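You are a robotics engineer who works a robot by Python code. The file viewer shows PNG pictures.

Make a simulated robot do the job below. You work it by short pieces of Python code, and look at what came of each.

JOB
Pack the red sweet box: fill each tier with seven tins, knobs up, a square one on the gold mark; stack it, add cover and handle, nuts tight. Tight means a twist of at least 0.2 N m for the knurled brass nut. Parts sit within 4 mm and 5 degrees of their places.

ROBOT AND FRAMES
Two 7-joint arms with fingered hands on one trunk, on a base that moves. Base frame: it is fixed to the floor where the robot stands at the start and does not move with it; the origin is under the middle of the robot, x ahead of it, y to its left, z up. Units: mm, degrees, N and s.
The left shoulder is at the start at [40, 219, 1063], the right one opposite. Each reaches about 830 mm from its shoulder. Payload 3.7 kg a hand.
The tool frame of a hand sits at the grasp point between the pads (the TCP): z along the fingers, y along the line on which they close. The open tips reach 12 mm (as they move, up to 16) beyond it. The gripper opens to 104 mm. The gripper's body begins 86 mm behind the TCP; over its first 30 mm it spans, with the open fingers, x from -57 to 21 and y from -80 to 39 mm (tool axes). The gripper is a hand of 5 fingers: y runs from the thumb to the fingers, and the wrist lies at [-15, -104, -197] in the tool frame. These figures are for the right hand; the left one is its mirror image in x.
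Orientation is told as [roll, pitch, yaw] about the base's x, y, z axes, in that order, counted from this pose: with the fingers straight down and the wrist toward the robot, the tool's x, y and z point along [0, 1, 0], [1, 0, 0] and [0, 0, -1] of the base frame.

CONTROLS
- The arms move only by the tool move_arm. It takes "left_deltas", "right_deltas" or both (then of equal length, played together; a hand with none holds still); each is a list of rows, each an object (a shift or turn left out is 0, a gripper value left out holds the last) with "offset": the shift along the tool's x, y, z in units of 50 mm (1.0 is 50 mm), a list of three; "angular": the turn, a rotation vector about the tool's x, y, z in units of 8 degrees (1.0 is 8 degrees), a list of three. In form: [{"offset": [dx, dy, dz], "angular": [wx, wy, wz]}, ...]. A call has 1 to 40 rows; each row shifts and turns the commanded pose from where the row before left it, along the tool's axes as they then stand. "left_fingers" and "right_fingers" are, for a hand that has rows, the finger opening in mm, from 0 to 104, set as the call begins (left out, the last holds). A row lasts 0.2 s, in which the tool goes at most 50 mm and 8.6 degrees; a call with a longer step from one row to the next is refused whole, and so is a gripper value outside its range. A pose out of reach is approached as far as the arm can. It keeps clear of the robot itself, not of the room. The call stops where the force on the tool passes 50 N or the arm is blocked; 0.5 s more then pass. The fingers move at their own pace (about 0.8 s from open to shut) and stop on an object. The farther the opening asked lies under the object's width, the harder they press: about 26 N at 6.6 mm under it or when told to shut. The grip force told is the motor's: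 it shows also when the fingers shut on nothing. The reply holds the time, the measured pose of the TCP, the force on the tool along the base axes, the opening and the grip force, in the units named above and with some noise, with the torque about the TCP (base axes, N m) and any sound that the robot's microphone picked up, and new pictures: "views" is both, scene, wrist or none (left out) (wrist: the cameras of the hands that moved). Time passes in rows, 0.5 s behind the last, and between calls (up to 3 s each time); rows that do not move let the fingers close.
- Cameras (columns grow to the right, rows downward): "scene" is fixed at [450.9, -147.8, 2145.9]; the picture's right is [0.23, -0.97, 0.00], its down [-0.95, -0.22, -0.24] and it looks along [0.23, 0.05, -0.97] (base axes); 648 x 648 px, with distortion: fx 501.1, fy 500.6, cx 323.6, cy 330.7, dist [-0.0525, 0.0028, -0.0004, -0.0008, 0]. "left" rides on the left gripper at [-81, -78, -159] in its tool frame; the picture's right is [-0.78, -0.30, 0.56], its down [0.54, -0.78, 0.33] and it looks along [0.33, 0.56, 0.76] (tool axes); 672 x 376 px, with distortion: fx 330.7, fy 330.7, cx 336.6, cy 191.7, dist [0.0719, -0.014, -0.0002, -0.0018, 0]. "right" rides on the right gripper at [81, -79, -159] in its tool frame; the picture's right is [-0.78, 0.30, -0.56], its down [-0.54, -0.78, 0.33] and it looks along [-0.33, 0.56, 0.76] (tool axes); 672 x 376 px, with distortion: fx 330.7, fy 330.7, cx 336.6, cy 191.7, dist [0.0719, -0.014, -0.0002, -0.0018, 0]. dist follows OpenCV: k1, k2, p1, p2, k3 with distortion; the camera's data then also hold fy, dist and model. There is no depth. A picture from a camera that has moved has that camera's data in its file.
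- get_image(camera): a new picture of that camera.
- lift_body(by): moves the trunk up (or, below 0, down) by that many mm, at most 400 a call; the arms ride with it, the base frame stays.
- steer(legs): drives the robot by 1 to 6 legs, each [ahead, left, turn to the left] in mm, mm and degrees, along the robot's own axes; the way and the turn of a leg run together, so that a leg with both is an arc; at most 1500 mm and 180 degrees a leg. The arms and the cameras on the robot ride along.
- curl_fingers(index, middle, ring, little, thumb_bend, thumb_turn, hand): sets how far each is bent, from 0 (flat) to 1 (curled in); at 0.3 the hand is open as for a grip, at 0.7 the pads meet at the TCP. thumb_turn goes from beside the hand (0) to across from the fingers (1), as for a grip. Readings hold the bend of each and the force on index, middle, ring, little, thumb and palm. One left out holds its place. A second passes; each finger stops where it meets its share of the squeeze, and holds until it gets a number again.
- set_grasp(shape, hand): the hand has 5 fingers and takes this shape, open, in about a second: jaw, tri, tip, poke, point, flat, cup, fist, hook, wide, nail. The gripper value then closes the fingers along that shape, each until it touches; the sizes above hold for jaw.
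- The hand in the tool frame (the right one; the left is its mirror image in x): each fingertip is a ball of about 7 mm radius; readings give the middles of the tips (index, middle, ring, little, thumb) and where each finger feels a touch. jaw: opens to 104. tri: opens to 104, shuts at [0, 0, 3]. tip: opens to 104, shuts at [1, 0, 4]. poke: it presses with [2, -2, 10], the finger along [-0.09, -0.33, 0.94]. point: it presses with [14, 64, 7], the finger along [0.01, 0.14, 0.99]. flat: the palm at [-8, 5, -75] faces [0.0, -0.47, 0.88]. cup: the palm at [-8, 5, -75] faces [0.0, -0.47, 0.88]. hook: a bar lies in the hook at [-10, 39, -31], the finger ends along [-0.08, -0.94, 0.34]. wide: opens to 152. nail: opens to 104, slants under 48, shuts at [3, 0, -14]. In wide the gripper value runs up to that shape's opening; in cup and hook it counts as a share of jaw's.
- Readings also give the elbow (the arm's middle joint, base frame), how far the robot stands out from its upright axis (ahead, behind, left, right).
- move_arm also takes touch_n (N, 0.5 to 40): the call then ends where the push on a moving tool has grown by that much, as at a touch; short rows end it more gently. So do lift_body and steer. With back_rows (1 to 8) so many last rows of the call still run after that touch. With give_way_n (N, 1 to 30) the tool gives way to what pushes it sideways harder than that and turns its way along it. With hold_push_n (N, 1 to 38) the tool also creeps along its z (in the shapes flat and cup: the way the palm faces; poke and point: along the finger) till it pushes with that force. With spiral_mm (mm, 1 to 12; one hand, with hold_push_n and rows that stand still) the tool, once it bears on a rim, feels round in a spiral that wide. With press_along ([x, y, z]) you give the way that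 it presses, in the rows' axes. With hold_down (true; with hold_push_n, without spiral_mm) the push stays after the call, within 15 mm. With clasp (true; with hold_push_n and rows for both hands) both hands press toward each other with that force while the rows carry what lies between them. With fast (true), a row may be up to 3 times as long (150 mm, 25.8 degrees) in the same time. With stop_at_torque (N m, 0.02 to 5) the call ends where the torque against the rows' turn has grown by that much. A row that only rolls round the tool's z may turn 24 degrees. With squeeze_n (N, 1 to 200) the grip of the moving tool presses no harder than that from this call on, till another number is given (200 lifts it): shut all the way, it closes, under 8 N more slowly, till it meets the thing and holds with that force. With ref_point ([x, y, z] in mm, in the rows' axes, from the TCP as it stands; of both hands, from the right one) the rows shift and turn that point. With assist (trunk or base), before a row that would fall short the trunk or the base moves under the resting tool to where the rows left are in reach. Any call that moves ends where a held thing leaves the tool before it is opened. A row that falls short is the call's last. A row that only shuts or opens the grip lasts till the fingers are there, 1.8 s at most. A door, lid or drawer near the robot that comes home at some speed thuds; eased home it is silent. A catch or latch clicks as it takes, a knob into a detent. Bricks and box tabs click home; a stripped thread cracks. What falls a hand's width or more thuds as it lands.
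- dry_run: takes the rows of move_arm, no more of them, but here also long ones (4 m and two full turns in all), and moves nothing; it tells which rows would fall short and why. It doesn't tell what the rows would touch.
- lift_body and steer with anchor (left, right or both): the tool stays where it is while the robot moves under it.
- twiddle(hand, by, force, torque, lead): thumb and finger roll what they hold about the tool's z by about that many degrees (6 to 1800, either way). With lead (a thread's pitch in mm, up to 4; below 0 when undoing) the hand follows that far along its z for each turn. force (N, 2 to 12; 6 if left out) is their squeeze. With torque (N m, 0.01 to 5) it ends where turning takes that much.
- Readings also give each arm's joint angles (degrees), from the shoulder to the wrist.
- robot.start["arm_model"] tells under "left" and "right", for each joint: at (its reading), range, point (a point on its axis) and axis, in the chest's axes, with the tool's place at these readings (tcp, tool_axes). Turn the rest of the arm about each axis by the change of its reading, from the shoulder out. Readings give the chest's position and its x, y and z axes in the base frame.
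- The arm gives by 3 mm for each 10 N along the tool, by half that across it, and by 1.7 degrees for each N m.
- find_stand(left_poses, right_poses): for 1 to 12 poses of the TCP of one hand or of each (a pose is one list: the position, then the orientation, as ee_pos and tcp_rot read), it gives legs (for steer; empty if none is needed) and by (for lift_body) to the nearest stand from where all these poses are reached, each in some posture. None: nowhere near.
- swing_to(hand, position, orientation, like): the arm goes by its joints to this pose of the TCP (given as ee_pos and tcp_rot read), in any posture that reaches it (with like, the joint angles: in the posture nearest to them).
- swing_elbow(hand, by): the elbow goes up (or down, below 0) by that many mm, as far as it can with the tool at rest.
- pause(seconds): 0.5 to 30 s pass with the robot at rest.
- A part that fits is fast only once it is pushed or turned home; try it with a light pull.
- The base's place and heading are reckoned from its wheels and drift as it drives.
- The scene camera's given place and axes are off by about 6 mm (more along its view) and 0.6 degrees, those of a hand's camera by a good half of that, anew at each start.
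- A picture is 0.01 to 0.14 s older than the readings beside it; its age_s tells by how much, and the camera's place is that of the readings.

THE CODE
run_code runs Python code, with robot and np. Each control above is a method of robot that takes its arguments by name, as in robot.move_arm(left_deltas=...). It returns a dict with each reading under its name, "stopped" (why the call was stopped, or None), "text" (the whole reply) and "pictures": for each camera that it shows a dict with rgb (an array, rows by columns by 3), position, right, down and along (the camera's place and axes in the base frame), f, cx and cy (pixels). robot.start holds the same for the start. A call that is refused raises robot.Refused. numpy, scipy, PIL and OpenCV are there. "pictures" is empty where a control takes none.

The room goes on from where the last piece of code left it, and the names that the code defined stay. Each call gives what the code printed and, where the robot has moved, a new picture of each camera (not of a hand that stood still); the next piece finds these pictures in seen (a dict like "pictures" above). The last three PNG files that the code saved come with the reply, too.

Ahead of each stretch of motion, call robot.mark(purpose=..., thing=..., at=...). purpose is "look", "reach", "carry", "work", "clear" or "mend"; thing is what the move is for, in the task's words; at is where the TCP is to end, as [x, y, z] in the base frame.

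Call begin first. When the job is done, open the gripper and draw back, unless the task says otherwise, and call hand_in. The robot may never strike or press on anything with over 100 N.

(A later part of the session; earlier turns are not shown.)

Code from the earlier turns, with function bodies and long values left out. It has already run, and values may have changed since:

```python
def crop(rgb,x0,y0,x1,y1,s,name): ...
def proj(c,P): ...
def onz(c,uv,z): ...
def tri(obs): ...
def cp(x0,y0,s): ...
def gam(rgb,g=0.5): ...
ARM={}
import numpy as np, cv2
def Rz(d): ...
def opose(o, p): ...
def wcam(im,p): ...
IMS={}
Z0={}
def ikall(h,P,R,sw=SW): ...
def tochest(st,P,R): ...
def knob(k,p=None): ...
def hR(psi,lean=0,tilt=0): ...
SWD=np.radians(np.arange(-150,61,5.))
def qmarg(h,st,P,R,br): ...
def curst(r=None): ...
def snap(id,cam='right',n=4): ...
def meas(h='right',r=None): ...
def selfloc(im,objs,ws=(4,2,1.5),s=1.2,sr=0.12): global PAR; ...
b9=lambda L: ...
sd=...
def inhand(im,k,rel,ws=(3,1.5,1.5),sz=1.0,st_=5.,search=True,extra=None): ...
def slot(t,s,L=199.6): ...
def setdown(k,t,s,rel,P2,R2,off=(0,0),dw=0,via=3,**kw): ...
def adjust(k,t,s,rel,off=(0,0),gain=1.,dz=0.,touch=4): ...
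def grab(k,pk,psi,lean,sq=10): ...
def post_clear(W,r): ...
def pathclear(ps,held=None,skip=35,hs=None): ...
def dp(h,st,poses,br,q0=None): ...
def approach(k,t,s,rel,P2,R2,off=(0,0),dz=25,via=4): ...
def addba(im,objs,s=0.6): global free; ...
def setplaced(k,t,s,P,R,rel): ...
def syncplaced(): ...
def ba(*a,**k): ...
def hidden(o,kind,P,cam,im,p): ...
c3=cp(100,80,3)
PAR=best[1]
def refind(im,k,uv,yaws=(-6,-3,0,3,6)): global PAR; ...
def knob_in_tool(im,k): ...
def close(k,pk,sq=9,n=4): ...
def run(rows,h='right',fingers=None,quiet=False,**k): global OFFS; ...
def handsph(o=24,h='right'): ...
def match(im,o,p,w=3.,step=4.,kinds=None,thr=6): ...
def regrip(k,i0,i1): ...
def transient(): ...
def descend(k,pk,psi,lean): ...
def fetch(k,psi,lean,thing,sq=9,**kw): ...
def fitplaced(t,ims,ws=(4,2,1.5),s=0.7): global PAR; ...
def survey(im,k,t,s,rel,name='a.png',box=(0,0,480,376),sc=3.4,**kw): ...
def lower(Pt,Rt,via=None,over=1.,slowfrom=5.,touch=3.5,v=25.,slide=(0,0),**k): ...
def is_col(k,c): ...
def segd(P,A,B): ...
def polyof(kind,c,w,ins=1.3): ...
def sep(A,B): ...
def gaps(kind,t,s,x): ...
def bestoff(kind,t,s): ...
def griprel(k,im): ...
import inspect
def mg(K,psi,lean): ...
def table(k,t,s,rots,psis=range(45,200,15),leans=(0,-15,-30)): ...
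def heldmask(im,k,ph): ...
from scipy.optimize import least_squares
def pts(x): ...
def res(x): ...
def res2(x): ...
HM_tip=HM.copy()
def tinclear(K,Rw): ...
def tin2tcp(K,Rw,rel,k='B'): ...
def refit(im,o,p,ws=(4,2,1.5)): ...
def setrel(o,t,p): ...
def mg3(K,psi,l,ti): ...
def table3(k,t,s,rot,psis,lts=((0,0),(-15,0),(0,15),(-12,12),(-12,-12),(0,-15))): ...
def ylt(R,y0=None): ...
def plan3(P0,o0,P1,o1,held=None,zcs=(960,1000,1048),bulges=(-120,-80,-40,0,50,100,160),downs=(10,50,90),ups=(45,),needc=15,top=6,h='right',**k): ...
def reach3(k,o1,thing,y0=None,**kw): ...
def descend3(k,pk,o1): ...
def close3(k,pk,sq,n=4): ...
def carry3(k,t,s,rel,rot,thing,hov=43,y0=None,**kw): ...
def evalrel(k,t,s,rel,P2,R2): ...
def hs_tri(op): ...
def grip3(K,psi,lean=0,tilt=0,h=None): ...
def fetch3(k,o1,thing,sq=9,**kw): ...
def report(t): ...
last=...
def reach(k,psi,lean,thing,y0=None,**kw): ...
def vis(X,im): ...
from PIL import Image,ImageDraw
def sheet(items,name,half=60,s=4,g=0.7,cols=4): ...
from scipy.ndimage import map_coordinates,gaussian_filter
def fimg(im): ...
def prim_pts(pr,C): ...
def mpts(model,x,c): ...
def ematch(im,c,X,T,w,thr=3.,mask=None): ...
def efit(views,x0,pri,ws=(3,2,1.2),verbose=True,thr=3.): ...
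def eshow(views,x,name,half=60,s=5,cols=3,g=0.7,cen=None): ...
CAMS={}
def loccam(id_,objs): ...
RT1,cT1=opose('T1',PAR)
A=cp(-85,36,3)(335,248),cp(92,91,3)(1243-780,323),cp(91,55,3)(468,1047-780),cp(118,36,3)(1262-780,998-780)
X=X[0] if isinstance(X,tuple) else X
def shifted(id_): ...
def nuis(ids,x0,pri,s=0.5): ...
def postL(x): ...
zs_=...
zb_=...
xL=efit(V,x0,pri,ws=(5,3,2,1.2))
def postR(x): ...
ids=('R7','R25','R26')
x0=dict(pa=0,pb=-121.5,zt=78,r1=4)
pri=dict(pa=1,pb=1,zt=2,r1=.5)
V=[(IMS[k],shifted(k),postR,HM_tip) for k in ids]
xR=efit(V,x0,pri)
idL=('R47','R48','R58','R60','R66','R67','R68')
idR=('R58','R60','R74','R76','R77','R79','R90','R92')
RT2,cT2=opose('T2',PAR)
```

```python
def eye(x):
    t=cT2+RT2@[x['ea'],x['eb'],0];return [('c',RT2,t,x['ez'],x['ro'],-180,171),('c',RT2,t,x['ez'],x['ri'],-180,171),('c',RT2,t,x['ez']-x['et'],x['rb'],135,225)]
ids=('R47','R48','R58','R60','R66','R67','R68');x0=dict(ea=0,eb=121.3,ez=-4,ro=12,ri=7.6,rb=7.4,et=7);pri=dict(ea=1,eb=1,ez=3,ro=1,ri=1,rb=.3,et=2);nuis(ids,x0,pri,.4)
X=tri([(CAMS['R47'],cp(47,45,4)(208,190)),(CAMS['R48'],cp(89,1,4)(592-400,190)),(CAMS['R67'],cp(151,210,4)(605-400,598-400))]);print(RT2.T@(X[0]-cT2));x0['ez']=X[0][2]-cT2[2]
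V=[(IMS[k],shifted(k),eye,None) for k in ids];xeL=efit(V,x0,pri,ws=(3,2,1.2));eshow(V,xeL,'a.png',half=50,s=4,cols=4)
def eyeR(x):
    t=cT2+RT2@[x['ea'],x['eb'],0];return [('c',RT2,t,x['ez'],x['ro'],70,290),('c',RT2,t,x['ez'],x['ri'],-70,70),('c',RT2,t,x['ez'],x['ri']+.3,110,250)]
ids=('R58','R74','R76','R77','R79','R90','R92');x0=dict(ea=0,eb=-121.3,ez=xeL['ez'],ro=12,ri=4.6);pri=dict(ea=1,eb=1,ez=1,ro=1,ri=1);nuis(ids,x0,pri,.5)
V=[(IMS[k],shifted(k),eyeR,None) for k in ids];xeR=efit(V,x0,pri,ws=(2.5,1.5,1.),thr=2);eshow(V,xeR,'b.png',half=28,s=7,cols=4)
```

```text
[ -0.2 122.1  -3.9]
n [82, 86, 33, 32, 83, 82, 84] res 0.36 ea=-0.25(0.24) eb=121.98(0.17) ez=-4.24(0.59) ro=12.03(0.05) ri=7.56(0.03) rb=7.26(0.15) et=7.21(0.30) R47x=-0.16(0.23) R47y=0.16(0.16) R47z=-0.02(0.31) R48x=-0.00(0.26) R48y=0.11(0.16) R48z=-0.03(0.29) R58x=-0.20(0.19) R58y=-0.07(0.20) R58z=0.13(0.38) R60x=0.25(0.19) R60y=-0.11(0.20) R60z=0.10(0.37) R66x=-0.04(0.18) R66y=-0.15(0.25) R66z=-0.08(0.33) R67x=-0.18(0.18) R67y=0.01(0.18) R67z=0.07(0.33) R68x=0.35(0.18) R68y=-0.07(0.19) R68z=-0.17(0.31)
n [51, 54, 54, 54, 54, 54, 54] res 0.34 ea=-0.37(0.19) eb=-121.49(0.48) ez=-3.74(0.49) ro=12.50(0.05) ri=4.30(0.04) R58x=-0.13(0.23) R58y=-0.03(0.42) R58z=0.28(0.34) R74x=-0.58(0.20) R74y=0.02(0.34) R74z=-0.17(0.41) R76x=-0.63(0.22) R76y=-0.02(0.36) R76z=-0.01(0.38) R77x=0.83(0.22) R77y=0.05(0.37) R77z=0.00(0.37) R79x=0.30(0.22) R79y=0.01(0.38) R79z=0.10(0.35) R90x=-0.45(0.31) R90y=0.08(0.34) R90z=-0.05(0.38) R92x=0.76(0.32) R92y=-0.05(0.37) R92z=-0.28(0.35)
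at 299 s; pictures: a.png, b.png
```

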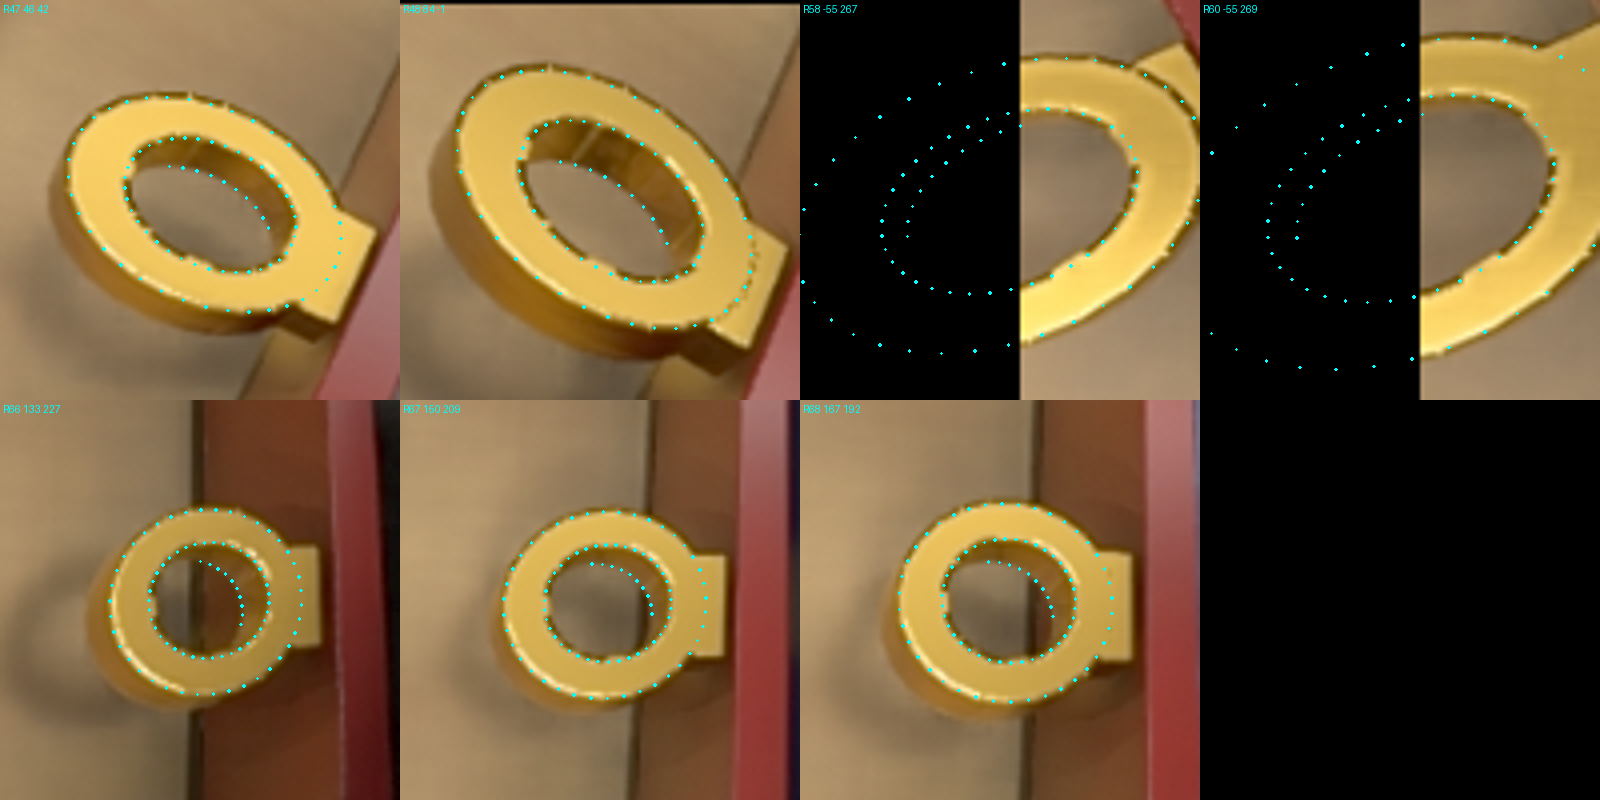

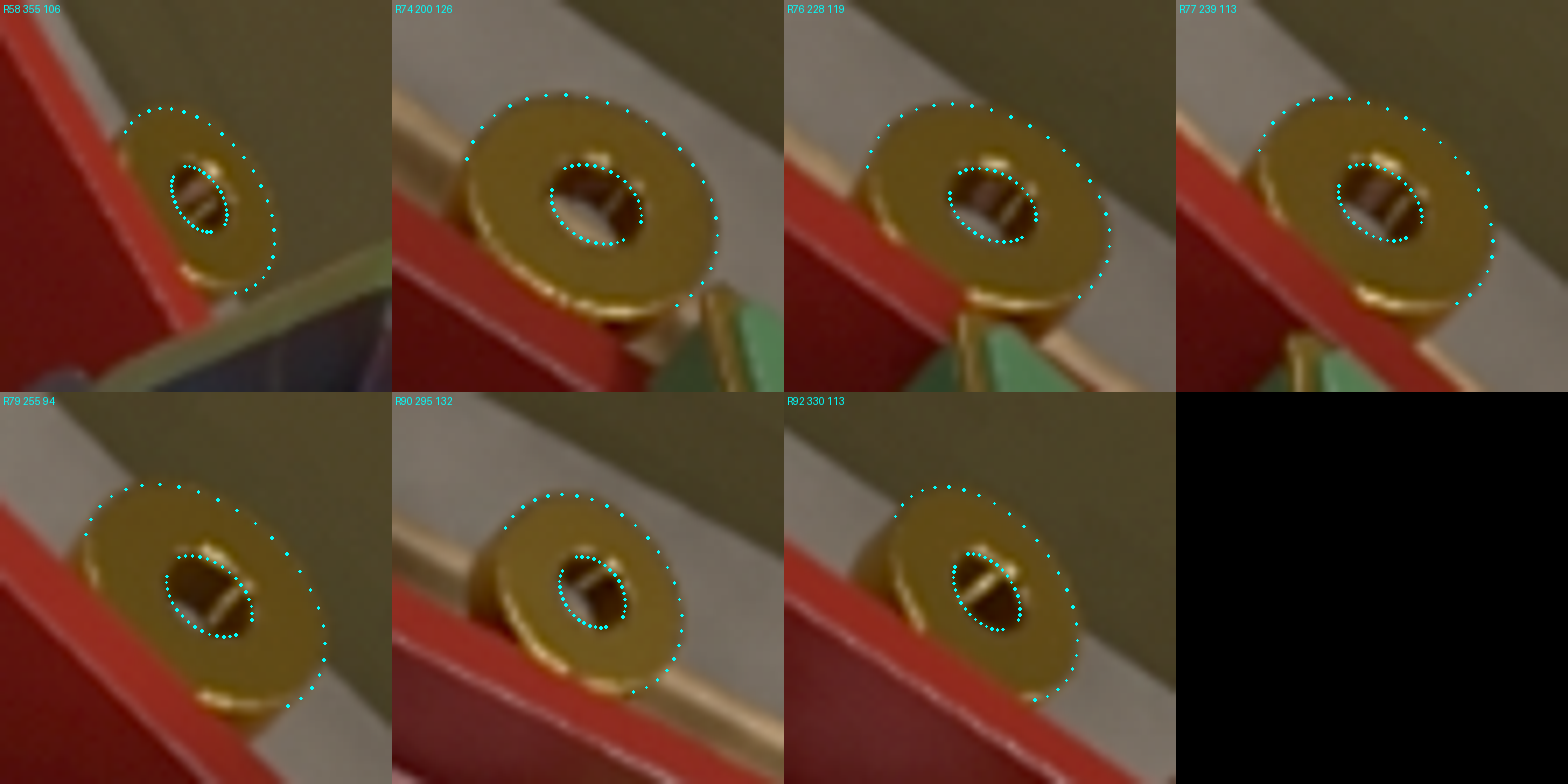

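```python
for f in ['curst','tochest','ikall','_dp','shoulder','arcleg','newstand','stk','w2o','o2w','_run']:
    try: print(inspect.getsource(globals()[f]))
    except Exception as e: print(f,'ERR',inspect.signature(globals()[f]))
print(curst(),SWD[:5],len(SWD),ARM['left']['rng'].tolist(),last['left_joint angles'],meas('left')[0],ylt(meas('left')[1]))
print({k:(round(PAR[k],2),round(sd[k],2)) for k in PAR if k.startswith('lc.') or k.startswith('rc.') or k.startswith('sc.')})
```

```text
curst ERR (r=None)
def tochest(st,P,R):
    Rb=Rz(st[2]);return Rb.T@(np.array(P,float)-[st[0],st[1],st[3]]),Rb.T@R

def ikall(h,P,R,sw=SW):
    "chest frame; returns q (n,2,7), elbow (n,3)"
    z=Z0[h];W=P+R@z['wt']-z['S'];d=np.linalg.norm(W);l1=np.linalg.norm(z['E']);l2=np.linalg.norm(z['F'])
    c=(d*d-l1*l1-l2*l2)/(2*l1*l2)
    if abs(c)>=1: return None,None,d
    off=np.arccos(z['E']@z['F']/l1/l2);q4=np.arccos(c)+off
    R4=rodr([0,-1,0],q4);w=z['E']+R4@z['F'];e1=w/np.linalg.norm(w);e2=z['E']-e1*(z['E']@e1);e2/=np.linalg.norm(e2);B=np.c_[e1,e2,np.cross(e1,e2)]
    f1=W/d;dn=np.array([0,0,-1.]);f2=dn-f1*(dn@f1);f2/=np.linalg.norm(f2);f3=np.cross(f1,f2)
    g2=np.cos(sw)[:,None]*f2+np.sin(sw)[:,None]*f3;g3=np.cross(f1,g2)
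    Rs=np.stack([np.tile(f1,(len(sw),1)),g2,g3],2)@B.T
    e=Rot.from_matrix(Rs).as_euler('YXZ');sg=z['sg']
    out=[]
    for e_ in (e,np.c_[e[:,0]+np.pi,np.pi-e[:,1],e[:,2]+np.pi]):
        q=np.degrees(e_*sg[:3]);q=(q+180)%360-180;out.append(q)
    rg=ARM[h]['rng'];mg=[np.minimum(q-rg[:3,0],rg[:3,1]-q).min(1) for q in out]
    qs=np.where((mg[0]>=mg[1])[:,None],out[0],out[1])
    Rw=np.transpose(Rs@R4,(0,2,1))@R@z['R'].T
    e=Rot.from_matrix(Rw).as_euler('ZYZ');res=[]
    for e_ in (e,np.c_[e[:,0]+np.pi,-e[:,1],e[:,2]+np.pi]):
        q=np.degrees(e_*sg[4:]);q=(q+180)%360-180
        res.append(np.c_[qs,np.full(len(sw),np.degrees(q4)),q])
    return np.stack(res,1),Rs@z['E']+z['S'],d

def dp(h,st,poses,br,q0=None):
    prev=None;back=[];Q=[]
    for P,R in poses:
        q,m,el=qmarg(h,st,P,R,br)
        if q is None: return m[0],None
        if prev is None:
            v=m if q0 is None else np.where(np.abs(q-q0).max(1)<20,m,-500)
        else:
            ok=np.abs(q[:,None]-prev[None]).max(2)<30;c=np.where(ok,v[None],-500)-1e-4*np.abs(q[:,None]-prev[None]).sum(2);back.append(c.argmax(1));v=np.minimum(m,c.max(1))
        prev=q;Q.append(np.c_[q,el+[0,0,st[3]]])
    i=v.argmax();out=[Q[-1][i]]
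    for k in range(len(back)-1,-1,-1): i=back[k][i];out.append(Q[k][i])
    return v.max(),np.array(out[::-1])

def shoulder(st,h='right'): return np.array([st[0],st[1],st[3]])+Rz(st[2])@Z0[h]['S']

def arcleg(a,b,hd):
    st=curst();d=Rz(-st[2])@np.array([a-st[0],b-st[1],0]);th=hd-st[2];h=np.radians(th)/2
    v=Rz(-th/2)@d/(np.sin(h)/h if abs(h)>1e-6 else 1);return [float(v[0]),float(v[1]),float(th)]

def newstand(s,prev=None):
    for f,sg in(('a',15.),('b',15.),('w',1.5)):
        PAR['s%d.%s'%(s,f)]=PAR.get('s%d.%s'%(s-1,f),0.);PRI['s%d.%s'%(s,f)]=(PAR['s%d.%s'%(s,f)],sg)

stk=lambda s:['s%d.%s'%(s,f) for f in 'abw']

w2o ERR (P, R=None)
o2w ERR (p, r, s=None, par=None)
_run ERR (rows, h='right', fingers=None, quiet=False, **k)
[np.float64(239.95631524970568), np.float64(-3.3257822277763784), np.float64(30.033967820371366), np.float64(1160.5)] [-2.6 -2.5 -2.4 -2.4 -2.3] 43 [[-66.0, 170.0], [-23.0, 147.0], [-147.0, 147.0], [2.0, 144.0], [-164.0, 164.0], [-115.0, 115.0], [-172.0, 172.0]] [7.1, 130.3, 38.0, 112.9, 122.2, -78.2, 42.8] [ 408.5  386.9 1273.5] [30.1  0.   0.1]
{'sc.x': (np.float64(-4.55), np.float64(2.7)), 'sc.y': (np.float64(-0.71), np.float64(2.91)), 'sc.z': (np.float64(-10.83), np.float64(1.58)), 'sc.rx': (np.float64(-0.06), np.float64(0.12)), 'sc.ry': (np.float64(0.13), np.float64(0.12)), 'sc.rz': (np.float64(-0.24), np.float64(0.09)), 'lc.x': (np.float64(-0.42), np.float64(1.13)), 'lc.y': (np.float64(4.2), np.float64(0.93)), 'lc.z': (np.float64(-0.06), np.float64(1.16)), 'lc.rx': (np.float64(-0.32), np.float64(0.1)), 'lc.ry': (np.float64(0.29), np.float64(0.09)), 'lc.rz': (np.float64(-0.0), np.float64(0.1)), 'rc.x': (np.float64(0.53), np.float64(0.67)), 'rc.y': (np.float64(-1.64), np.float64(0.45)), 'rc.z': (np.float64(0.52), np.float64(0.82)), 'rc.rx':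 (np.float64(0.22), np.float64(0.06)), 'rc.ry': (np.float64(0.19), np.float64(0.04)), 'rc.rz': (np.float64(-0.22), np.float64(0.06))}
at 299 s; pictures: none, as the robot has not moved
```

```python
print(Z0['right']['S'],Z0['left']['S'],np.linalg.norm(Z0['right']['E']),np.linalg.norm(Z0['right']['F']),Z0['right']['wt'])
def elw(st,el): return el@Rz(st[2]).T+[st[0],st[1],st[3]]
def qm2(h,st,P,R,br=0):
    q,m,el=qmarg(h,st,P,R,br)
    if q is None: return m[0],None,None
    E=elw(st,el);m=np.minimum(m,(E[:,1]+955-75)/2);m=np.minimum(m,np.where(E[:,0]>800,(1320-80-E[:,2])/2,99));i=m.argmax();return m[i],q[i],E[i]
def gripsA(c,w,xl=20,xr=-20,tl=0,tr=0):
    R=Rz(w);return {'left':(c+R@[103.9,xl,-8],hR(w,0,tl)),'right':(c+R@[-103.9,xr,-8],hR(w,0,tr))}
cP=cT2.copy();cF=cT1+[0,0,46]
keyp=[(cP,-1.27),(cP+[20,30,110],-1.27),((cP+cF)/2*[1,1,0]+[0,0,1045],0),(cF*[1,1,0]+[0,0,1045],.6),(cF,.6)]
out=[]
for a in(200,245):
 for b in range(-560,-339,40):
  for hd in range(-50,1,10):
   for z in(1100,1160,1220):
    st=[a,b,hd,z];ms={h:[qm2(h,st,*gripsA(c,w)[h])[0] for c,w in keyp] for h in('left','right')}
    out.append((min(min(v) for v in ms.values()),st,np.round(ms['left']).tolist(),np.round(ms['right']).tolist()))
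out.sort(key=lambda x:-x[0])
for o in out[:14]: print('%.0f'%o[0],*o[1:])
```

```text
[  39.1 -220.     0.5] [ 39.1 218.2   0.8] 317.8894928310664 293.51984521186887 [ -15.  -104.5 -197.3]
7 [245, -360, -30, 1100] [7.0, 13.0, 35.0, 27.0, 41.0] [14.0, 18.0, 43.0, 8.0, 10.0]
6 [245, -440, -20, 1220] [10.0, 18.0, 40.0, 29.0, 25.0] [6.0, 7.0, 22.0, 12.0, 11.0]
6 [245, -360, -30, 1160] [6.0, 15.0, 38.0, 38.0, 42.0] [16.0, 17.0, 39.0, 9.0, 10.0]
3 [245, -400, -30, 1160] [18.0, 25.0, 37.0, 46.0, 51.0] [4.0, 9.0, 34.0, 3.0, 4.0]
3 [245, -400, -30, 1220] [17.0, 25.0, 40.0, 50.0, 50.0] [15.0, 16.0, 31.0, 4.0, 3.0]
2 [245, -400, -30, 1100] [19.0, 24.0, 36.0, 39.0, 48.0] [4.0, 12.0, 38.0, 2.0, 4.0]
1 [245, -440, -20, 1100] [12.0, 17.0, 36.0, 14.0, 28.0] [1.0, 4.0, 27.0, 10.0, 12.0]
0 [245, -400, -20, 1100] [0.0, 6.0, 29.0, 4.0, 17.0] [8.0, 10.0, 29.0, 17.0, 18.0]
-1 [245, -400, -20, 1160] [-1.0, 8.0, 31.0, 14.0, 18.0] [6.0, 7.0, 26.0, 18.0, 18.0]
-2 [245, -360, -30, 1220] [-2.0, 15.0, 40.0, 42.0, 38.0] [24.0, 23.0, 37.0, 10.0, 9.0]
-3 [245, -440, -20, 1160] [12.0, 18.0, 39.0, 25.0, 29.0] [-3.0, 1.0, 24.0, 11.0, 12.0]
-3 [245, -480, -20, 1220] [20.0, 27.0, 41.0, 38.0, 33.0] [-3.0, 1.0, 22.0, 5.0, 4.0]
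-3 [245, -440, -30, 1220] [26.0, 33.0, 39.0, 49.0, 56.0] [9.0, 11.0, 29.0, -3.0, -3.0]
-4 [245, -480, -10, 1220] [4.0, 12.0, 31.0, 0.0, -4.0] [-2.0, -2.0, 17.0, 19.0, 18.0]
at 299 s; pictures: none, as the robot has not moved
```

```python
def mgs(st,kp,**k): return min(qm2(h,st,*gripsA(c,w,**k)[h])[0] for c,w in kp for h in('left','right'))
kpP=[(cP,-1.27),(cP+[0,0,130],-1.27)];kpF=[(cF*[1,1,0]+[0,0,1045],.6),(cF,.6)]
for z in(1160,1220):
  for hd in(-40,-30,-20,-10):
    print('z',z,'hd',hd)
    bs=range(-600,-279,40)
    print('   b    ',' '.join('%4d'%b for b in bs))
    for a in(0,60,120,180,245): print('   pick %3d'%a,' '.join('%4.0f'%mgs([a,b,hd,z],kpP) for b in bs))
    for tr in(0,-10): print('   place%3d'%tr,' '.join('%4.0f'%mgs([245,b,hd,z],kpF,tr=tr) for b in bs))
```

```text
z 1160 hd -40
   b     -600 -560 -520 -480 -440 -400 -360 -320 -280
   pick   0    2    8   -0  -39  -64  -91 -118 -147 -177
   pick  60    5    9   14   20   -4  -48  -78 -108 -139
   pick 120   -5    4    6   10   16    7  -40  -72 -105
   pick 180  -12   -4    5    5    7   16   10  -40  -74
   pick 245  -17  -11   -3   -1    3   11   19    6  -46
   place  0  -78  -59  -42  -27  -21  -13   -6   -1    4
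   place-10  -48  -28  -27  -18  -11   -4    2    7   11
z 1160 hd -30
   b     -600 -560 -520 -480 -440 -400 -360 -320 -280
   pick   0    4  -32  -54  -78 -103 -129 -157 -185 -215
   pick  60   -0    4    6  -32  -58  -87 -116 -146 -178
   pick 120  -10   -5    1    2   -1  -47  -78 -110 -143
   pick 180  -17  -11   -3   -2    1    5  -44  -77 -111
   pick 245  -21  -16  -10   -8   -4    4    5  -46  -82
   place  0  -57  -36  -23  -11   -3    3    9   15    5
   place-10  -28  -22  -12   -4    3    9   15   20    5
z 1160 hd -20
   b     -600 -560 -520 -480 -440 -400 -360 -320 -280
   pick   0  -50  -70  -92 -116 -141 -167 -195 -223 -253
   pick  60   -7   -5  -44  -70  -96 -124 -153 -183 -214
   pick 120  -14  -11   -5  -26  -54  -84 -115 -146 -179
   pick 180  -21  -16   -9   -9   -3  -47  -79 -113 -146
   pick 245  -23  -20  -15   -8   -3   -1  -45  -80 -115
   place  0  -32  -14   -4    4   11   14    1  -31  -49
   place-10  -17   -7    1    9   16   14    1  -31  -49
z 1160 hd -10
   b     -600 -560 -520 -480 -440 -400 -360 -320 -280
   pick   0  -88 -108 -130 -153 -178 -204 -231 -259 -288
   pick  60  -37  -59  -82 -107 -133 -160 -189 -219 -249
   pick 120  -14  -12  -36  -62  -90 -119 -149 -180 -212
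   pick 180  -23  -19  -12   -7  -50  -81 -113 -145 -179
   pick 245  -22  -22  -20  -13   -7  -43  -77 -111 -146
   place  0   -7    3    3   -4  -29  -40  -54  -69  -87
   place-10   -2    6    3   -4  -29  -40  -54  -69  -87
z 1220 hd -40
   b     -600 -560 -520 -480 -440 -400 -360 -320 -280
   pick   0    2    7  -23  -46  -71  -97 -124 -153 -182
   pick  60    4    9   13   15  -27  -55  -84 -114 -145
   pick 120    5    8   12   19   24    0  -47  -79 -111
   pick 180   -3    1    5   11   17   23    3  -47  -81
   pick 245   -8   -4    1    6   11   18   24   -1  -53
   place  0  -78  -59  -42  -27  -21  -13   -6   -1    4
   place-10  -53  -33  -29  -19  -11   -5    1    6   11
z 1220 hd -30
   b     -600 -560 -520 -480 -440 -400 -360 -320 -280
   pick   0   -3  -39  -61  -84 -109 -135 -163 -191 -221
   pick  60    9   12    3  -38  -65  -93 -122 -152 -183
   pick 120    0    3    6   10  -24  -54  -84 -116 -149
   pick 180   -7   -4   -1    4   10   -2  -50  -84 -118
   pick 245  -12   -9   -6    0    7   14   -2  -53  -88
   place  0  -57  -36  -23  -11   -3    3    9   15    5
   place-10  -33  -23  -13   -5    2    9   14   20    5
z 1220 hd -20
   b     -600 -560 -520 -480 -440 -400 -360 -320 -280
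   pick   0  -57  -77  -99 -122 -147 -173 -200 -228 -258
   pick  60    3  -28  -51  -76 -103 -130 -159 -189 -220
   pick 120   -4   -2    1  -33  -61  -90 -121 -152 -184
   pick 180  -10   -7   -4    0  -23  -54  -86 -119 -152
   pick 245  -13  -11   -7   -3    2   -5  -52  -86 -122
   place  0  -32  -14   -4    4   11   14    0  -31  -49
   place-10  -18   -7    1    8   15   14    0  -31  -49
z 1220 hd -10
   b     -600 -560 -520 -480 -440 -400 -360 -320 -280
   pick   0  -95 -115 -136 -159 -184 -209 -236 -264 -293
   pick  60  -44  -65  -88 -113 -139 -166 -195 -224 -254
   pick 120   -8   -6  -42  -69  -97 -125 -155 -186 -218
   pick 180  -12  -10   -6  -27  -57  -87 -119 -151 -184
   pick 245  -14  -12  -12   -2  -11  -50  -83 -117 -152
   place  0   -7    3    2   -4  -29  -40  -54  -70  -87
   place-10   -2    6    2   -4  -29  -40  -54  -70  -87
at 299 s; pictures: none, as the robot has not moved
```

```python
def detail(st,kp,**k):
    print(st,k)
    for h in('left','right'):
        for c,w in kp:
            P,R=gripsA(c,w,**k)[h];m,q,E=qm2(h,st,P,R);p,r=tochest(st,P,R);d=ikall(h,p,r,SWD)[2]
            print('  ',h,c.round(),'m %.0f d %.0f'%(m,d),None if q is None else (q.round().tolist(),E.round().tolist()))
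detail([245,-360,-30,1160],keyp);detail([245,-400,-30,1220],keyp)
```

```text
[245, -360, -30, 1160] {}
   left [ 667. -753.  914.] m 6 d 599 ([83.0, -17.0, -89.0, 30.0, 47.0, -79.0, 82.0], [586.0, -436.0, 1125.0])
   left [ 687. -723. 1024.] m 15 d 582 ([97.0, -8.0, -92.0, 43.0, 60.0, -86.0, 80.0], [623.0, -402.0, 1196.0])
   left [ 792. -588. 1045.] m 38 d 547 ([107.0, 16.0, -109.0, 61.0, 75.0, -76.0, 77.0], [681.0, -282.0, 1246.0])
   left [ 916. -424. 1045.] m 38 d 568 ([105.0, 33.0, -109.0, 51.0, 78.0, -66.0, 53.0], [699.0, -191.0, 1228.0])
   left [ 916. -424.  957.] m 42 d 564 ([94.0, 34.0, -102.0, 53.0, 67.0, -61.0, 58.0], [706.0, -186.0, 1174.0])
   right [ 667. -753.  914.] m 16 d 363 ([41.0, 49.0, -39.0, 115.0, 55.0, -75.0, 18.0], [188.0, -848.0, 1007.0])
   right [ 687. -723. 1024.] m 17 d 363 ([56.0, 39.0, -34.0, 115.0, 59.0, -95.0, 23.0], [265.0, -845.0, 1034.0])
   right [ 792. -588. 1045.] m 39 d 424 ([113.0, 23.0, -106.0, 100.0, 81.0, -55.0, 53.0], [354.0, -802.0, 1274.0])
   right [ 916. -424. 1045.] m 9 d 555 ([99.0, -14.0, -89.0, 57.0, 73.0, -67.0, 45.0], [475.0, -638.0, 1210.0])
   right [ 916. -424.  957.] m 10 d 551 ([89.0, -13.0, -91.0, 59.0, 62.0, -62.0, 49.0], [478.0, -643.0, 1153.0])
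[245, -400, -30, 1220] {}
   left [ 667. -753.  914.] m 17 d 574 ([77.0, -6.0, -92.0, 48.0, 43.0, -80.0, 91.0], [624.0, -431.0, 1150.0])
   left [ 687. -723. 1024.] m 25 d 546 ([89.0, 2.0, -90.0, 61.0, 53.0, -88.0, 88.0], [660.0, -395.0, 1217.0])
   left [ 792. -588. 1045.] m 40 d 516 ([101.0, 25.0, -106.0, 72.0, 66.0, -75.0, 83.0], [699.0, -277.0, 1270.0])
   left [ 916. -424. 1045.] m 50 d 551 ([95.0, 41.0, -97.0, 59.0, 66.0, -65.0, 55.0], [702.0, -187.0, 1239.0])
   left [ 916. -424.  957.] m 50 d 556 ([84.0, 40.0, -94.0, 57.0, 59.0, -58.0, 59.0], [702.0, -193.0, 1193.0])
   right [ 667. -753.  914.] m 15 d 357 ([28.0, 39.0, -33.0, 116.0, 41.0, -77.0, 16.0], [188.0, -843.0, 1005.0])
   right [ 687. -723. 1024.] m 16 d 340 ([42.0, 29.0, -29.0, 120.0, 44.0, -99.0, 20.0], [271.0, -837.0, 1022.0])
   right [ 792. -588. 1045.] m 31 d 415 ([114.0, 15.0, -116.0, 102.0, 73.0, -47.0, 68.0], [384.0, -811.0, 1340.0])
   right [ 916. -424. 1045.] m 4 d 560 ([91.0, -19.0, -89.0, 55.0, 64.0, -65.0, 49.0], [484.0, -650.0, 1228.0])
   right [ 916. -424.  957.] m 3 d 565 ([78.0, -20.0, -88.0, 53.0, 50.0, -61.0, 49.0], [479.0, -644.0, 1161.0])
at 299 s; pictures: none, as the robot has not moved
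```

```python
print(hR(0,7)@[-15,-104,-197],hR(0,-7)@[15,-104,-197],(hR(0,7)@np.array([[6,7,4],[-11,7,4],[-27,8,0],[-42,10,-12],[0,-8,3]]).T)[2])
def gripsA(c,w,xl=22,xr=-22,tl=0,tr=0,ln=7):
    R=Rz(w);return {'left':(c+R@[103.9,xl,-8],hR(w,-ln,tl)),'right':(c+R@[-103.9,xr,-8],hR(w,ln,tr))}
out=[]
for b in range(-440,-319,20):
  for hd in range(-40,-19,4):
   for z in(1130,1180,1225):
    for tl,tr in((0,0),(-6,0),(-6,-6)):
      st=[245,b,hd,z];ms={h:[qm2(h,st,*gripsA(c,w,tl=tl,tr=tr)[h])[0] for c,w in (keyp[0],keyp[1],keyp[3],keyp[4])] for h in('left','right')}
      out.append((min(min(v) for v in ms.values()),st,tl,tr,np.round(ms['left']).tolist(),np.round(ms['right']).tolist()))
out.sort(key=lambda x:-x[0])
for o in out[:8]: print('%.0f'%o[0],*o[1:])
for o in [o for o in out if o[2]==0 and o[3]==0][:5]: print('%.0f'%o[0],*o[1:])
Kn=slot('T2','Ynear')[0];st=[245,-370,-30,1180]
for h in('left','right'):
    for psi in(-105,-90,-75,75,90,105):
        print(h,psi,[(round(qm2(h,curst(),knob('Y1')+[0,0,13],hR(psi,l))[0]),round(qm2(h,st,Kn+[0,0,13],hR(psi,l))[0])) for l in(-15,0,15)])
```

```text
[-104.   -38.9  193.7] [-104.    38.9  193.7] [-3.2 -5.3 -3.3  6.8 -3. ]
14 [245, -380, -28, 1225] -6 -6 [14.0, 24.0, 55.0, 59.0] [20.0, 20.0, 17.0, 16.0]
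14 [245, -360, -32, 1180] -6 -6 [18.0, 26.0, 50.0, 57.0] [18.0, 19.0, 14.0, 14.0]
13 [245, -340, -32, 1130] -6 -6 [13.0, 20.0, 48.0, 53.0] [16.0, 19.0, 16.0, 16.0]
13 [245, -360, -32, 1225] -6 -6 [16.0, 25.0, 53.0, 60.0] [27.0, 26.0, 14.0, 13.0]
13 [245, -400, -28, 1225] -6 -6 [19.0, 28.0, 56.0, 61.0] [14.0, 18.0, 14.0, 13.0]
13 [245, -320, -36, 1180] -6 -6 [13.0, 23.0, 49.0, 55.0] [32.0, 33.0, 13.0, 13.0]
13 [245, -380, -28, 1225] 0 0 [14.0, 23.0, 50.0, 44.0] [20.0, 21.0, 14.0, 13.0]
13 [245, -380, -28, 1225] -6 0 [14.0, 24.0, 55.0, 59.0] [20.0, 21.0, 14.0, 13.0]
13 [245, -380, -28, 1225] 0 0 [14.0, 23.0, 50.0, 44.0] [20.0, 21.0, 14.0, 13.0]
13 [245, -380, -28, 1180] 0 0 [16.0, 23.0, 48.0, 49.0] [13.0, 16.0, 13.0, 13.0]
13 [245, -400, -24, 1225] 0 0 [13.0, 22.0, 41.0, 35.0] [15.0, 16.0, 17.0, 16.0]
12 [245, -340, -32, 1130] 0 0 [13.0, 20.0, 43.0, 51.0] [18.0, 23.0, 12.0, 13.0]
12 [245, -340, -32, 1180] 0 0 [12.0, 21.0, 49.0, 51.0] [24.0, 27.0, 13.0, 13.0]
left -105 [(24, 33), (36, 35), (44, 35)]
left -90 [(30, 37), (43, 35), (48, 32)]
left -75 [(39, 38), (49, 34), (41, 28)]
left 75 [(20, -12), (27, -33), (22, -61)]
left 90 [(10, -36), (21, -47), (19, -65)]
left 105 [(1, -56), (14, -56), (18, -63)]
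right -105 [(-1, 18), (0, 16), (-3, 4)]
right -90 [(-3, 21), (-4, 24), (0, 14)]
right -75 [(-2, 22), (2, 26), (-1, 20)]
right 75 [(35, 18), (38, 23), (43, 23)]
right 90 [(35, 21), (42, 21), (48, 28)]
right 105 [(38, 21), (46, 21), (44, 23)]
at 299 s; pictures: none, as the robot has not moved
```

```python
iS3=snap('S3','scene',8)
crop(gam(iS3['c']['rgb'],0.8),425,175,565,305,10,'a.png')
sheet([(k,(1060,-755,895)) for k in('R6','R7','R13','R14','R15','R25')],'b.png',half=90,s=3,cols=3)
sheet([(k,(1050,-850,890)) for k in('R65','R67','R90','R91','R59','R50')],'c.png',half=60,s=4,cols=3)
```

```text
at 299 s; pictures: a.png, b.png, c.png
```

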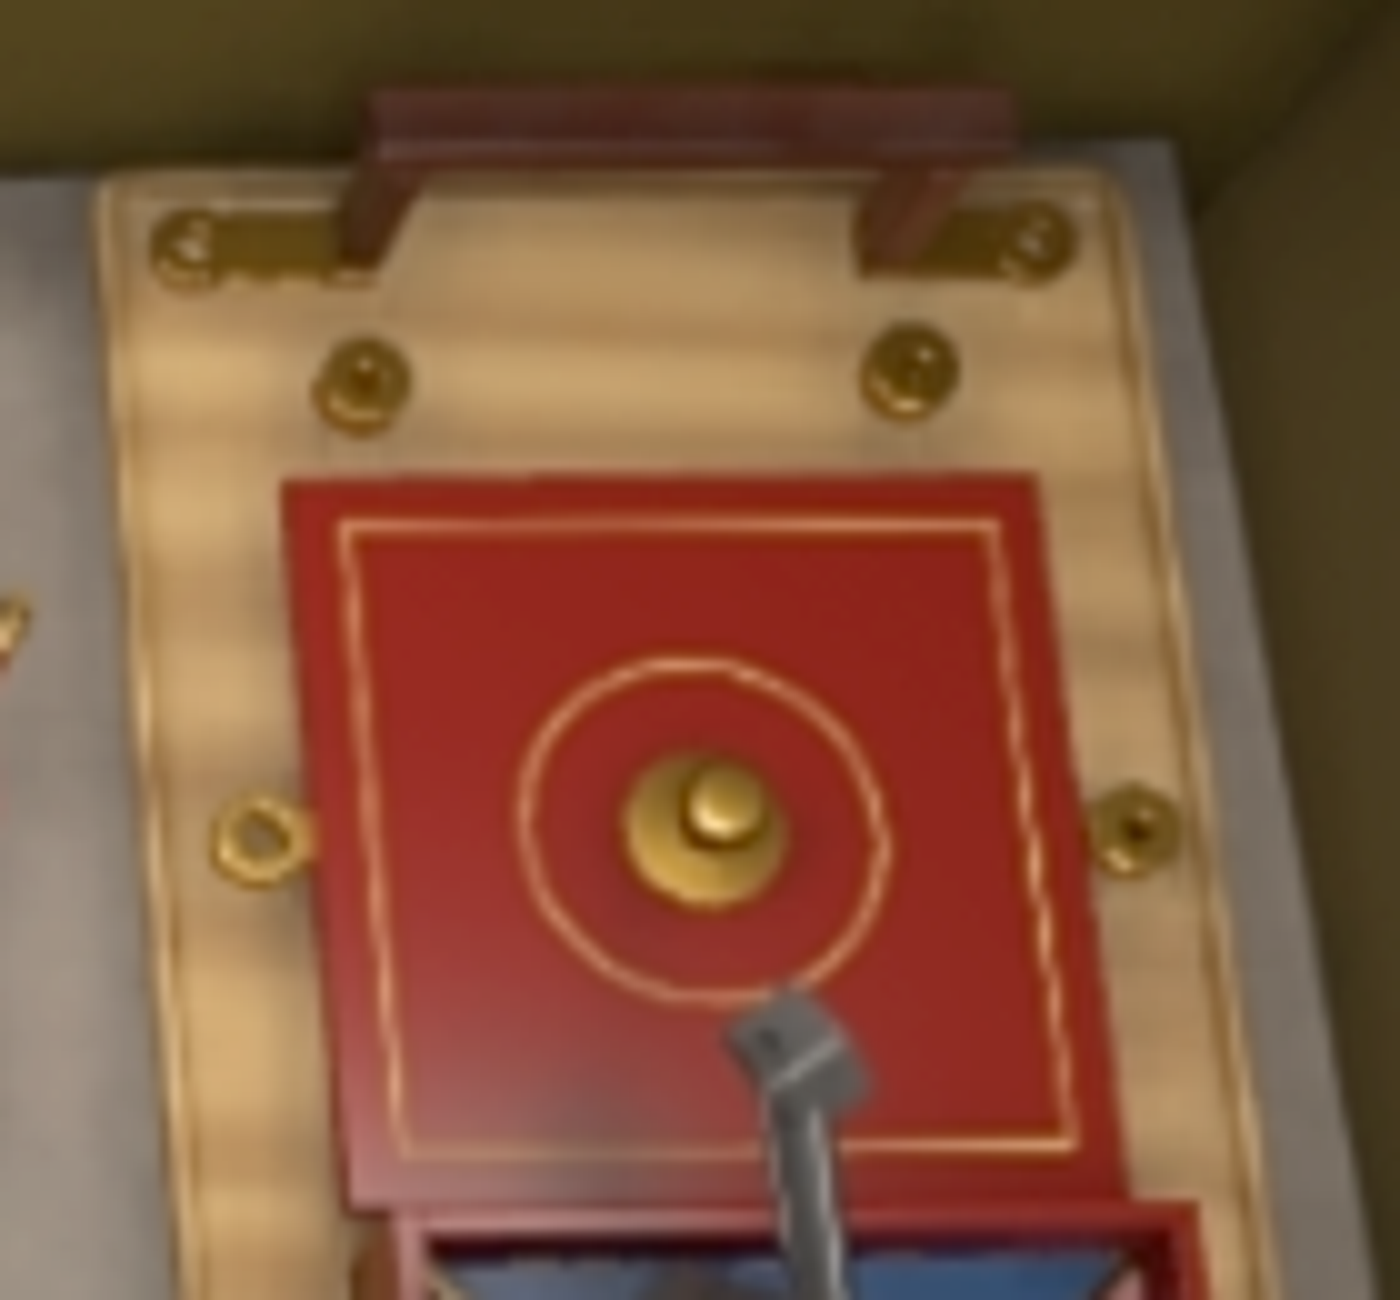

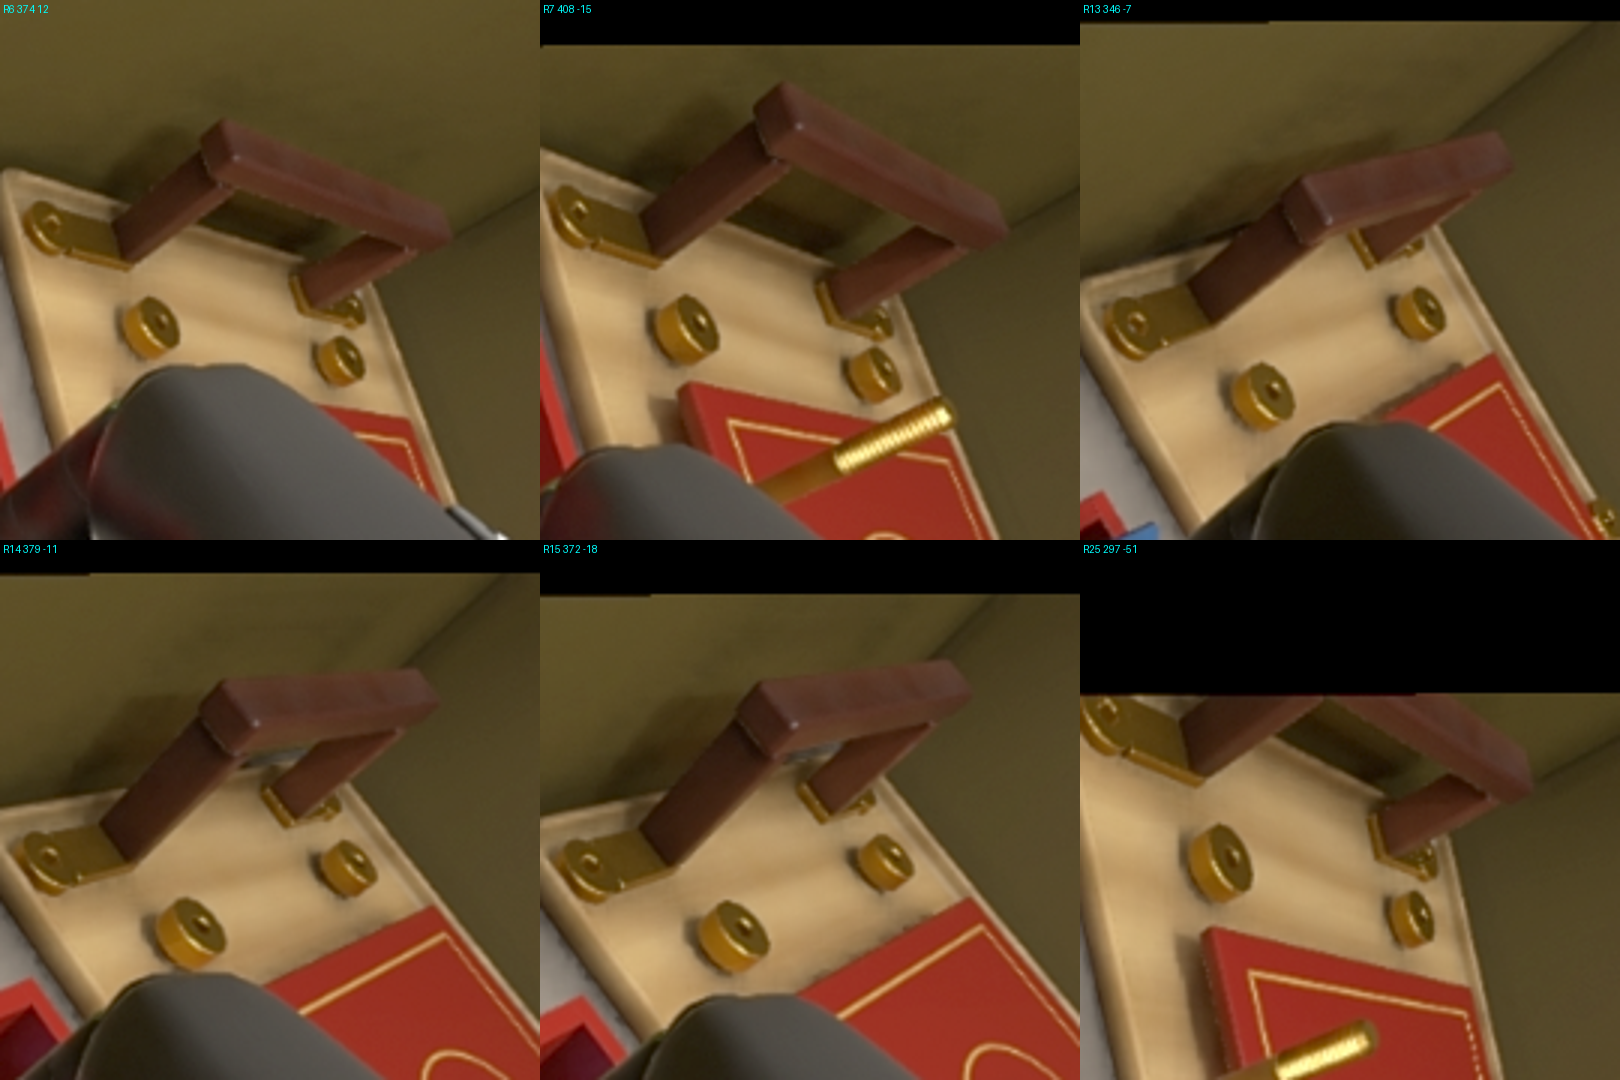

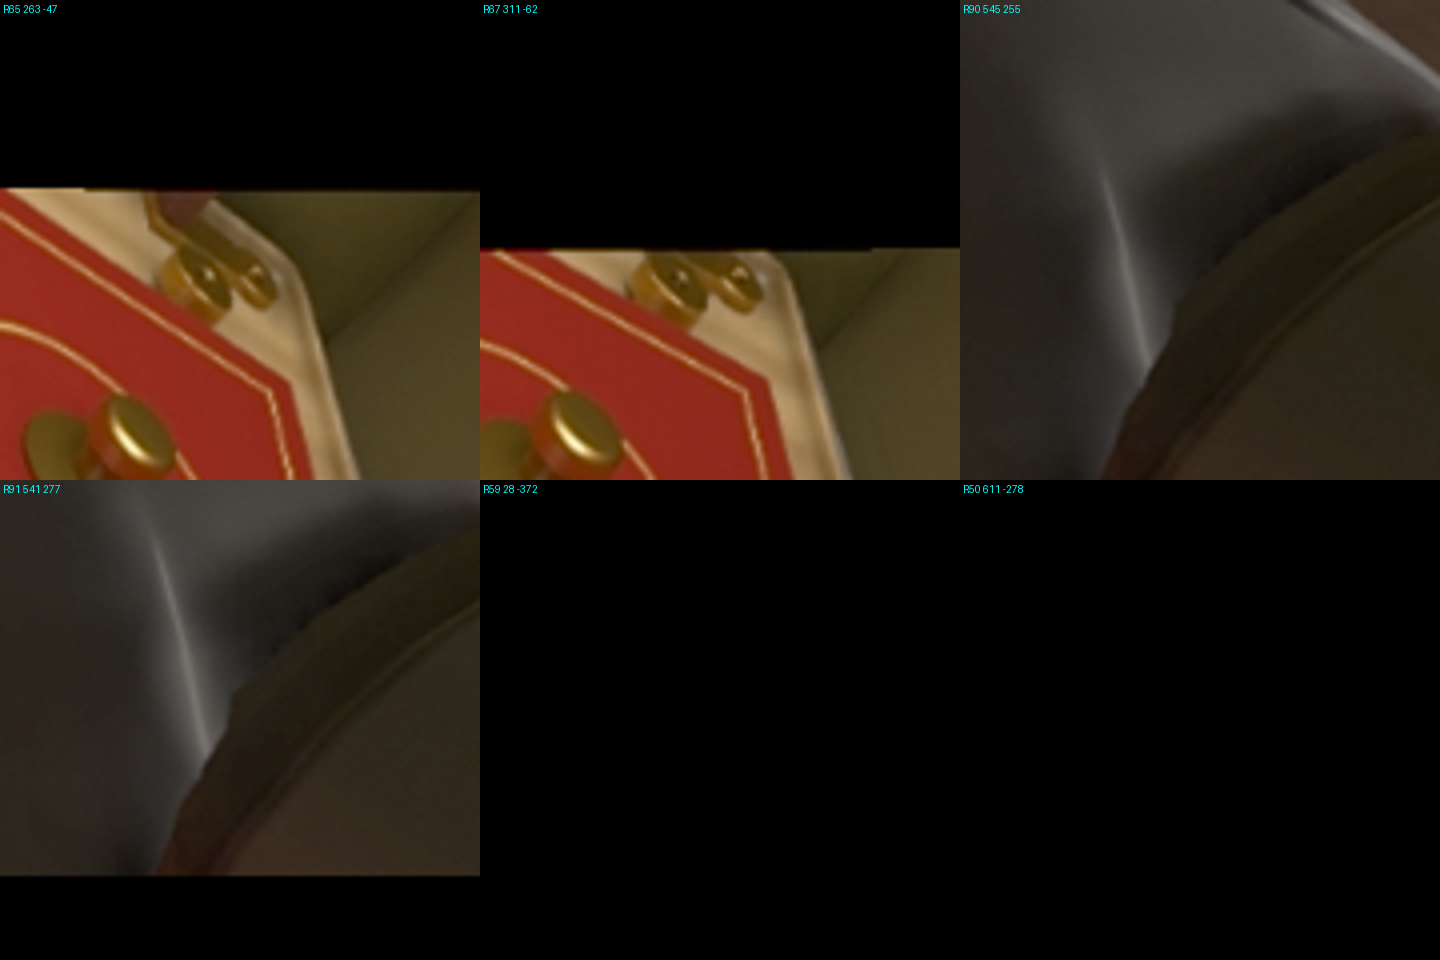

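```python
for k in('R50','R52','R56','R57','R65','R91'):
    if k in IMS and k not in CAMS: loccam(k,['T2'])
for k in('R13','R14','R15'): loccam(k,['T1'])
CAMS['S3']=wcam(iS3,PAR)
c3=cp(425,175,10)
for nm,u in(('FL',(283,483)),('FR',(1035,475)),('gNL',(407,1150)),('gNR',(1073,1138)),('gFL',(345,528)),('gFR',(995,525))): print(nm,onz(CAMS['S3'],c3(*u),877.))
sheet([(k,(890,-755,890)) for k in('R50','R52','R56','R65','R67','R26')],'a.png',half=75,s=3.5 and 4,cols=3)
```

```text
R50 Traceback (most recent call last):
  File "code145", line 2, in <module>
    if k in IMS and k not in CAMS: loccam(k,['T2'])
                                   ~~~~~~^^^^^^^^^^
  File "code135", line 56, in loccam
    selfloc(im,objs,s=0.8,ws=(3,1.5));CAMS[id_]=wcam(im,selfloc.p)
    ~~~~~~~^^^^^^^^^^^^^^^^^^^^^^^^^^
  File "code32", line 8, in selfloc
    M_=[(im,o,match(im,o,p,w=w)) for o in objs];p,sd_,r=solve(M_,p,ks)
                                                        ~~~~~^^^^^^^^^
ValueError: need at least one array to concatenate
at 299 s; pictures: none, as the robot has not moved
```

```python
print([(k,vis((890,-755,890),im)[1]) for k,im in IMS.items() if im['cam']=='right' and vis((890,-755,890),im)])
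for k in('R52','R53','R56','R57','R65','R91'):
    try: loccam(k,['T2'])
    except Exception as e: print('no')
for k in('R13','R14','R15'): loccam(k,['T1'])
CAMS['S3']=wcam(iS3,PAR)
c3=cp(425,175,10)
for nm,u in(('FL',(283,483)),('FR',(1035,475)),('gNL',(407,1150)),('gNR',(1073,1138)),('gFL',(345,528)),('gFR',(995,525))): print(nm,onz(CAMS['S3'],c3(*u),877.))
sheet([(k,(890,-755,890)) for k in('R52','R53','R56','R65','R67','R26')],'a.png',half=70,s=4,cols=3)
```

```text
[('R37', 1005), ('R38', 1004), ('R39', 1004), ('R52', 257), ('R53', 291), ('R54', 277), ('R55', 276), ('R56', 232), ('R57', 220), ('R65', 387), ('R66', 387), ('R67', 374), ('R68', 366), ('R69', 365)]
R52 selfloc n=69 res 0.21 dTCP [ 0.5 -0.2 -0.2] drot [-0.0, -0.03, -0.06] sd [0.3, 0.33, 0.53]
R53 selfloc n=23 res 0.14 dTCP [-0.1 -0.2  0.2] drot [-0.03, 0.01, 0.02] sd [0.43, 0.71, 0.61]
R56 selfloc n=41 res 0.27 dTCP [ 0.9 -1.2  1.1] drot [-0.14, -0.04, -0.03] sd [0.37, 0.68, 0.64]
R57 selfloc n=18 res 0.31 dTCP [ 0.2 -0.  -0. ] drot [-0.0, -0.01, -0.01] sd [0.45, 0.69, 0.61]
R65 selfloc n=61 res 0.22 dTCP [ 0.8 -0.7  0.6] drot [-0.03, -0.08, 0.01] sd [0.61, 0.34, 0.58]
R91 selfloc n=78 res 0.23 dTCP [ 1.  -0.5  0.4] drot [-0.03, -0.03, -0.05] sd [0.33, 0.5, 0.4]
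R13 selfloc n=23 res 0.11 dTCP [ 0.  -0.1  0. ] drot [-0.01, -0.0, -0.01] sd [0.44, 0.38, 0.79]
R14 selfloc n=61 res 0.08 dTCP [-0.6  0.1 -0.5] drot [0.01, 0.04, 0.03] sd [0.37, 0.73, 0.64]
R15 selfloc n=61 res 0.07 dTCP [ 1.1 -0.1  0.3] drot [-0.01, -0.06, 0.01] sd [0.35, 0.73, 0.64]
FL [[1000.4 -649.8  877. ]]
FR [[ 996.5 -864.1  877. ]]
gNL [[ 803.6 -662.9  877. ]]
gNR [[ 800.4 -846.3  877. ]]
gFL [[ 986.2 -665.8  877. ]]
gFR [[ 981.5 -850.4  877. ]]
at 299 s; pictures: a.png
```

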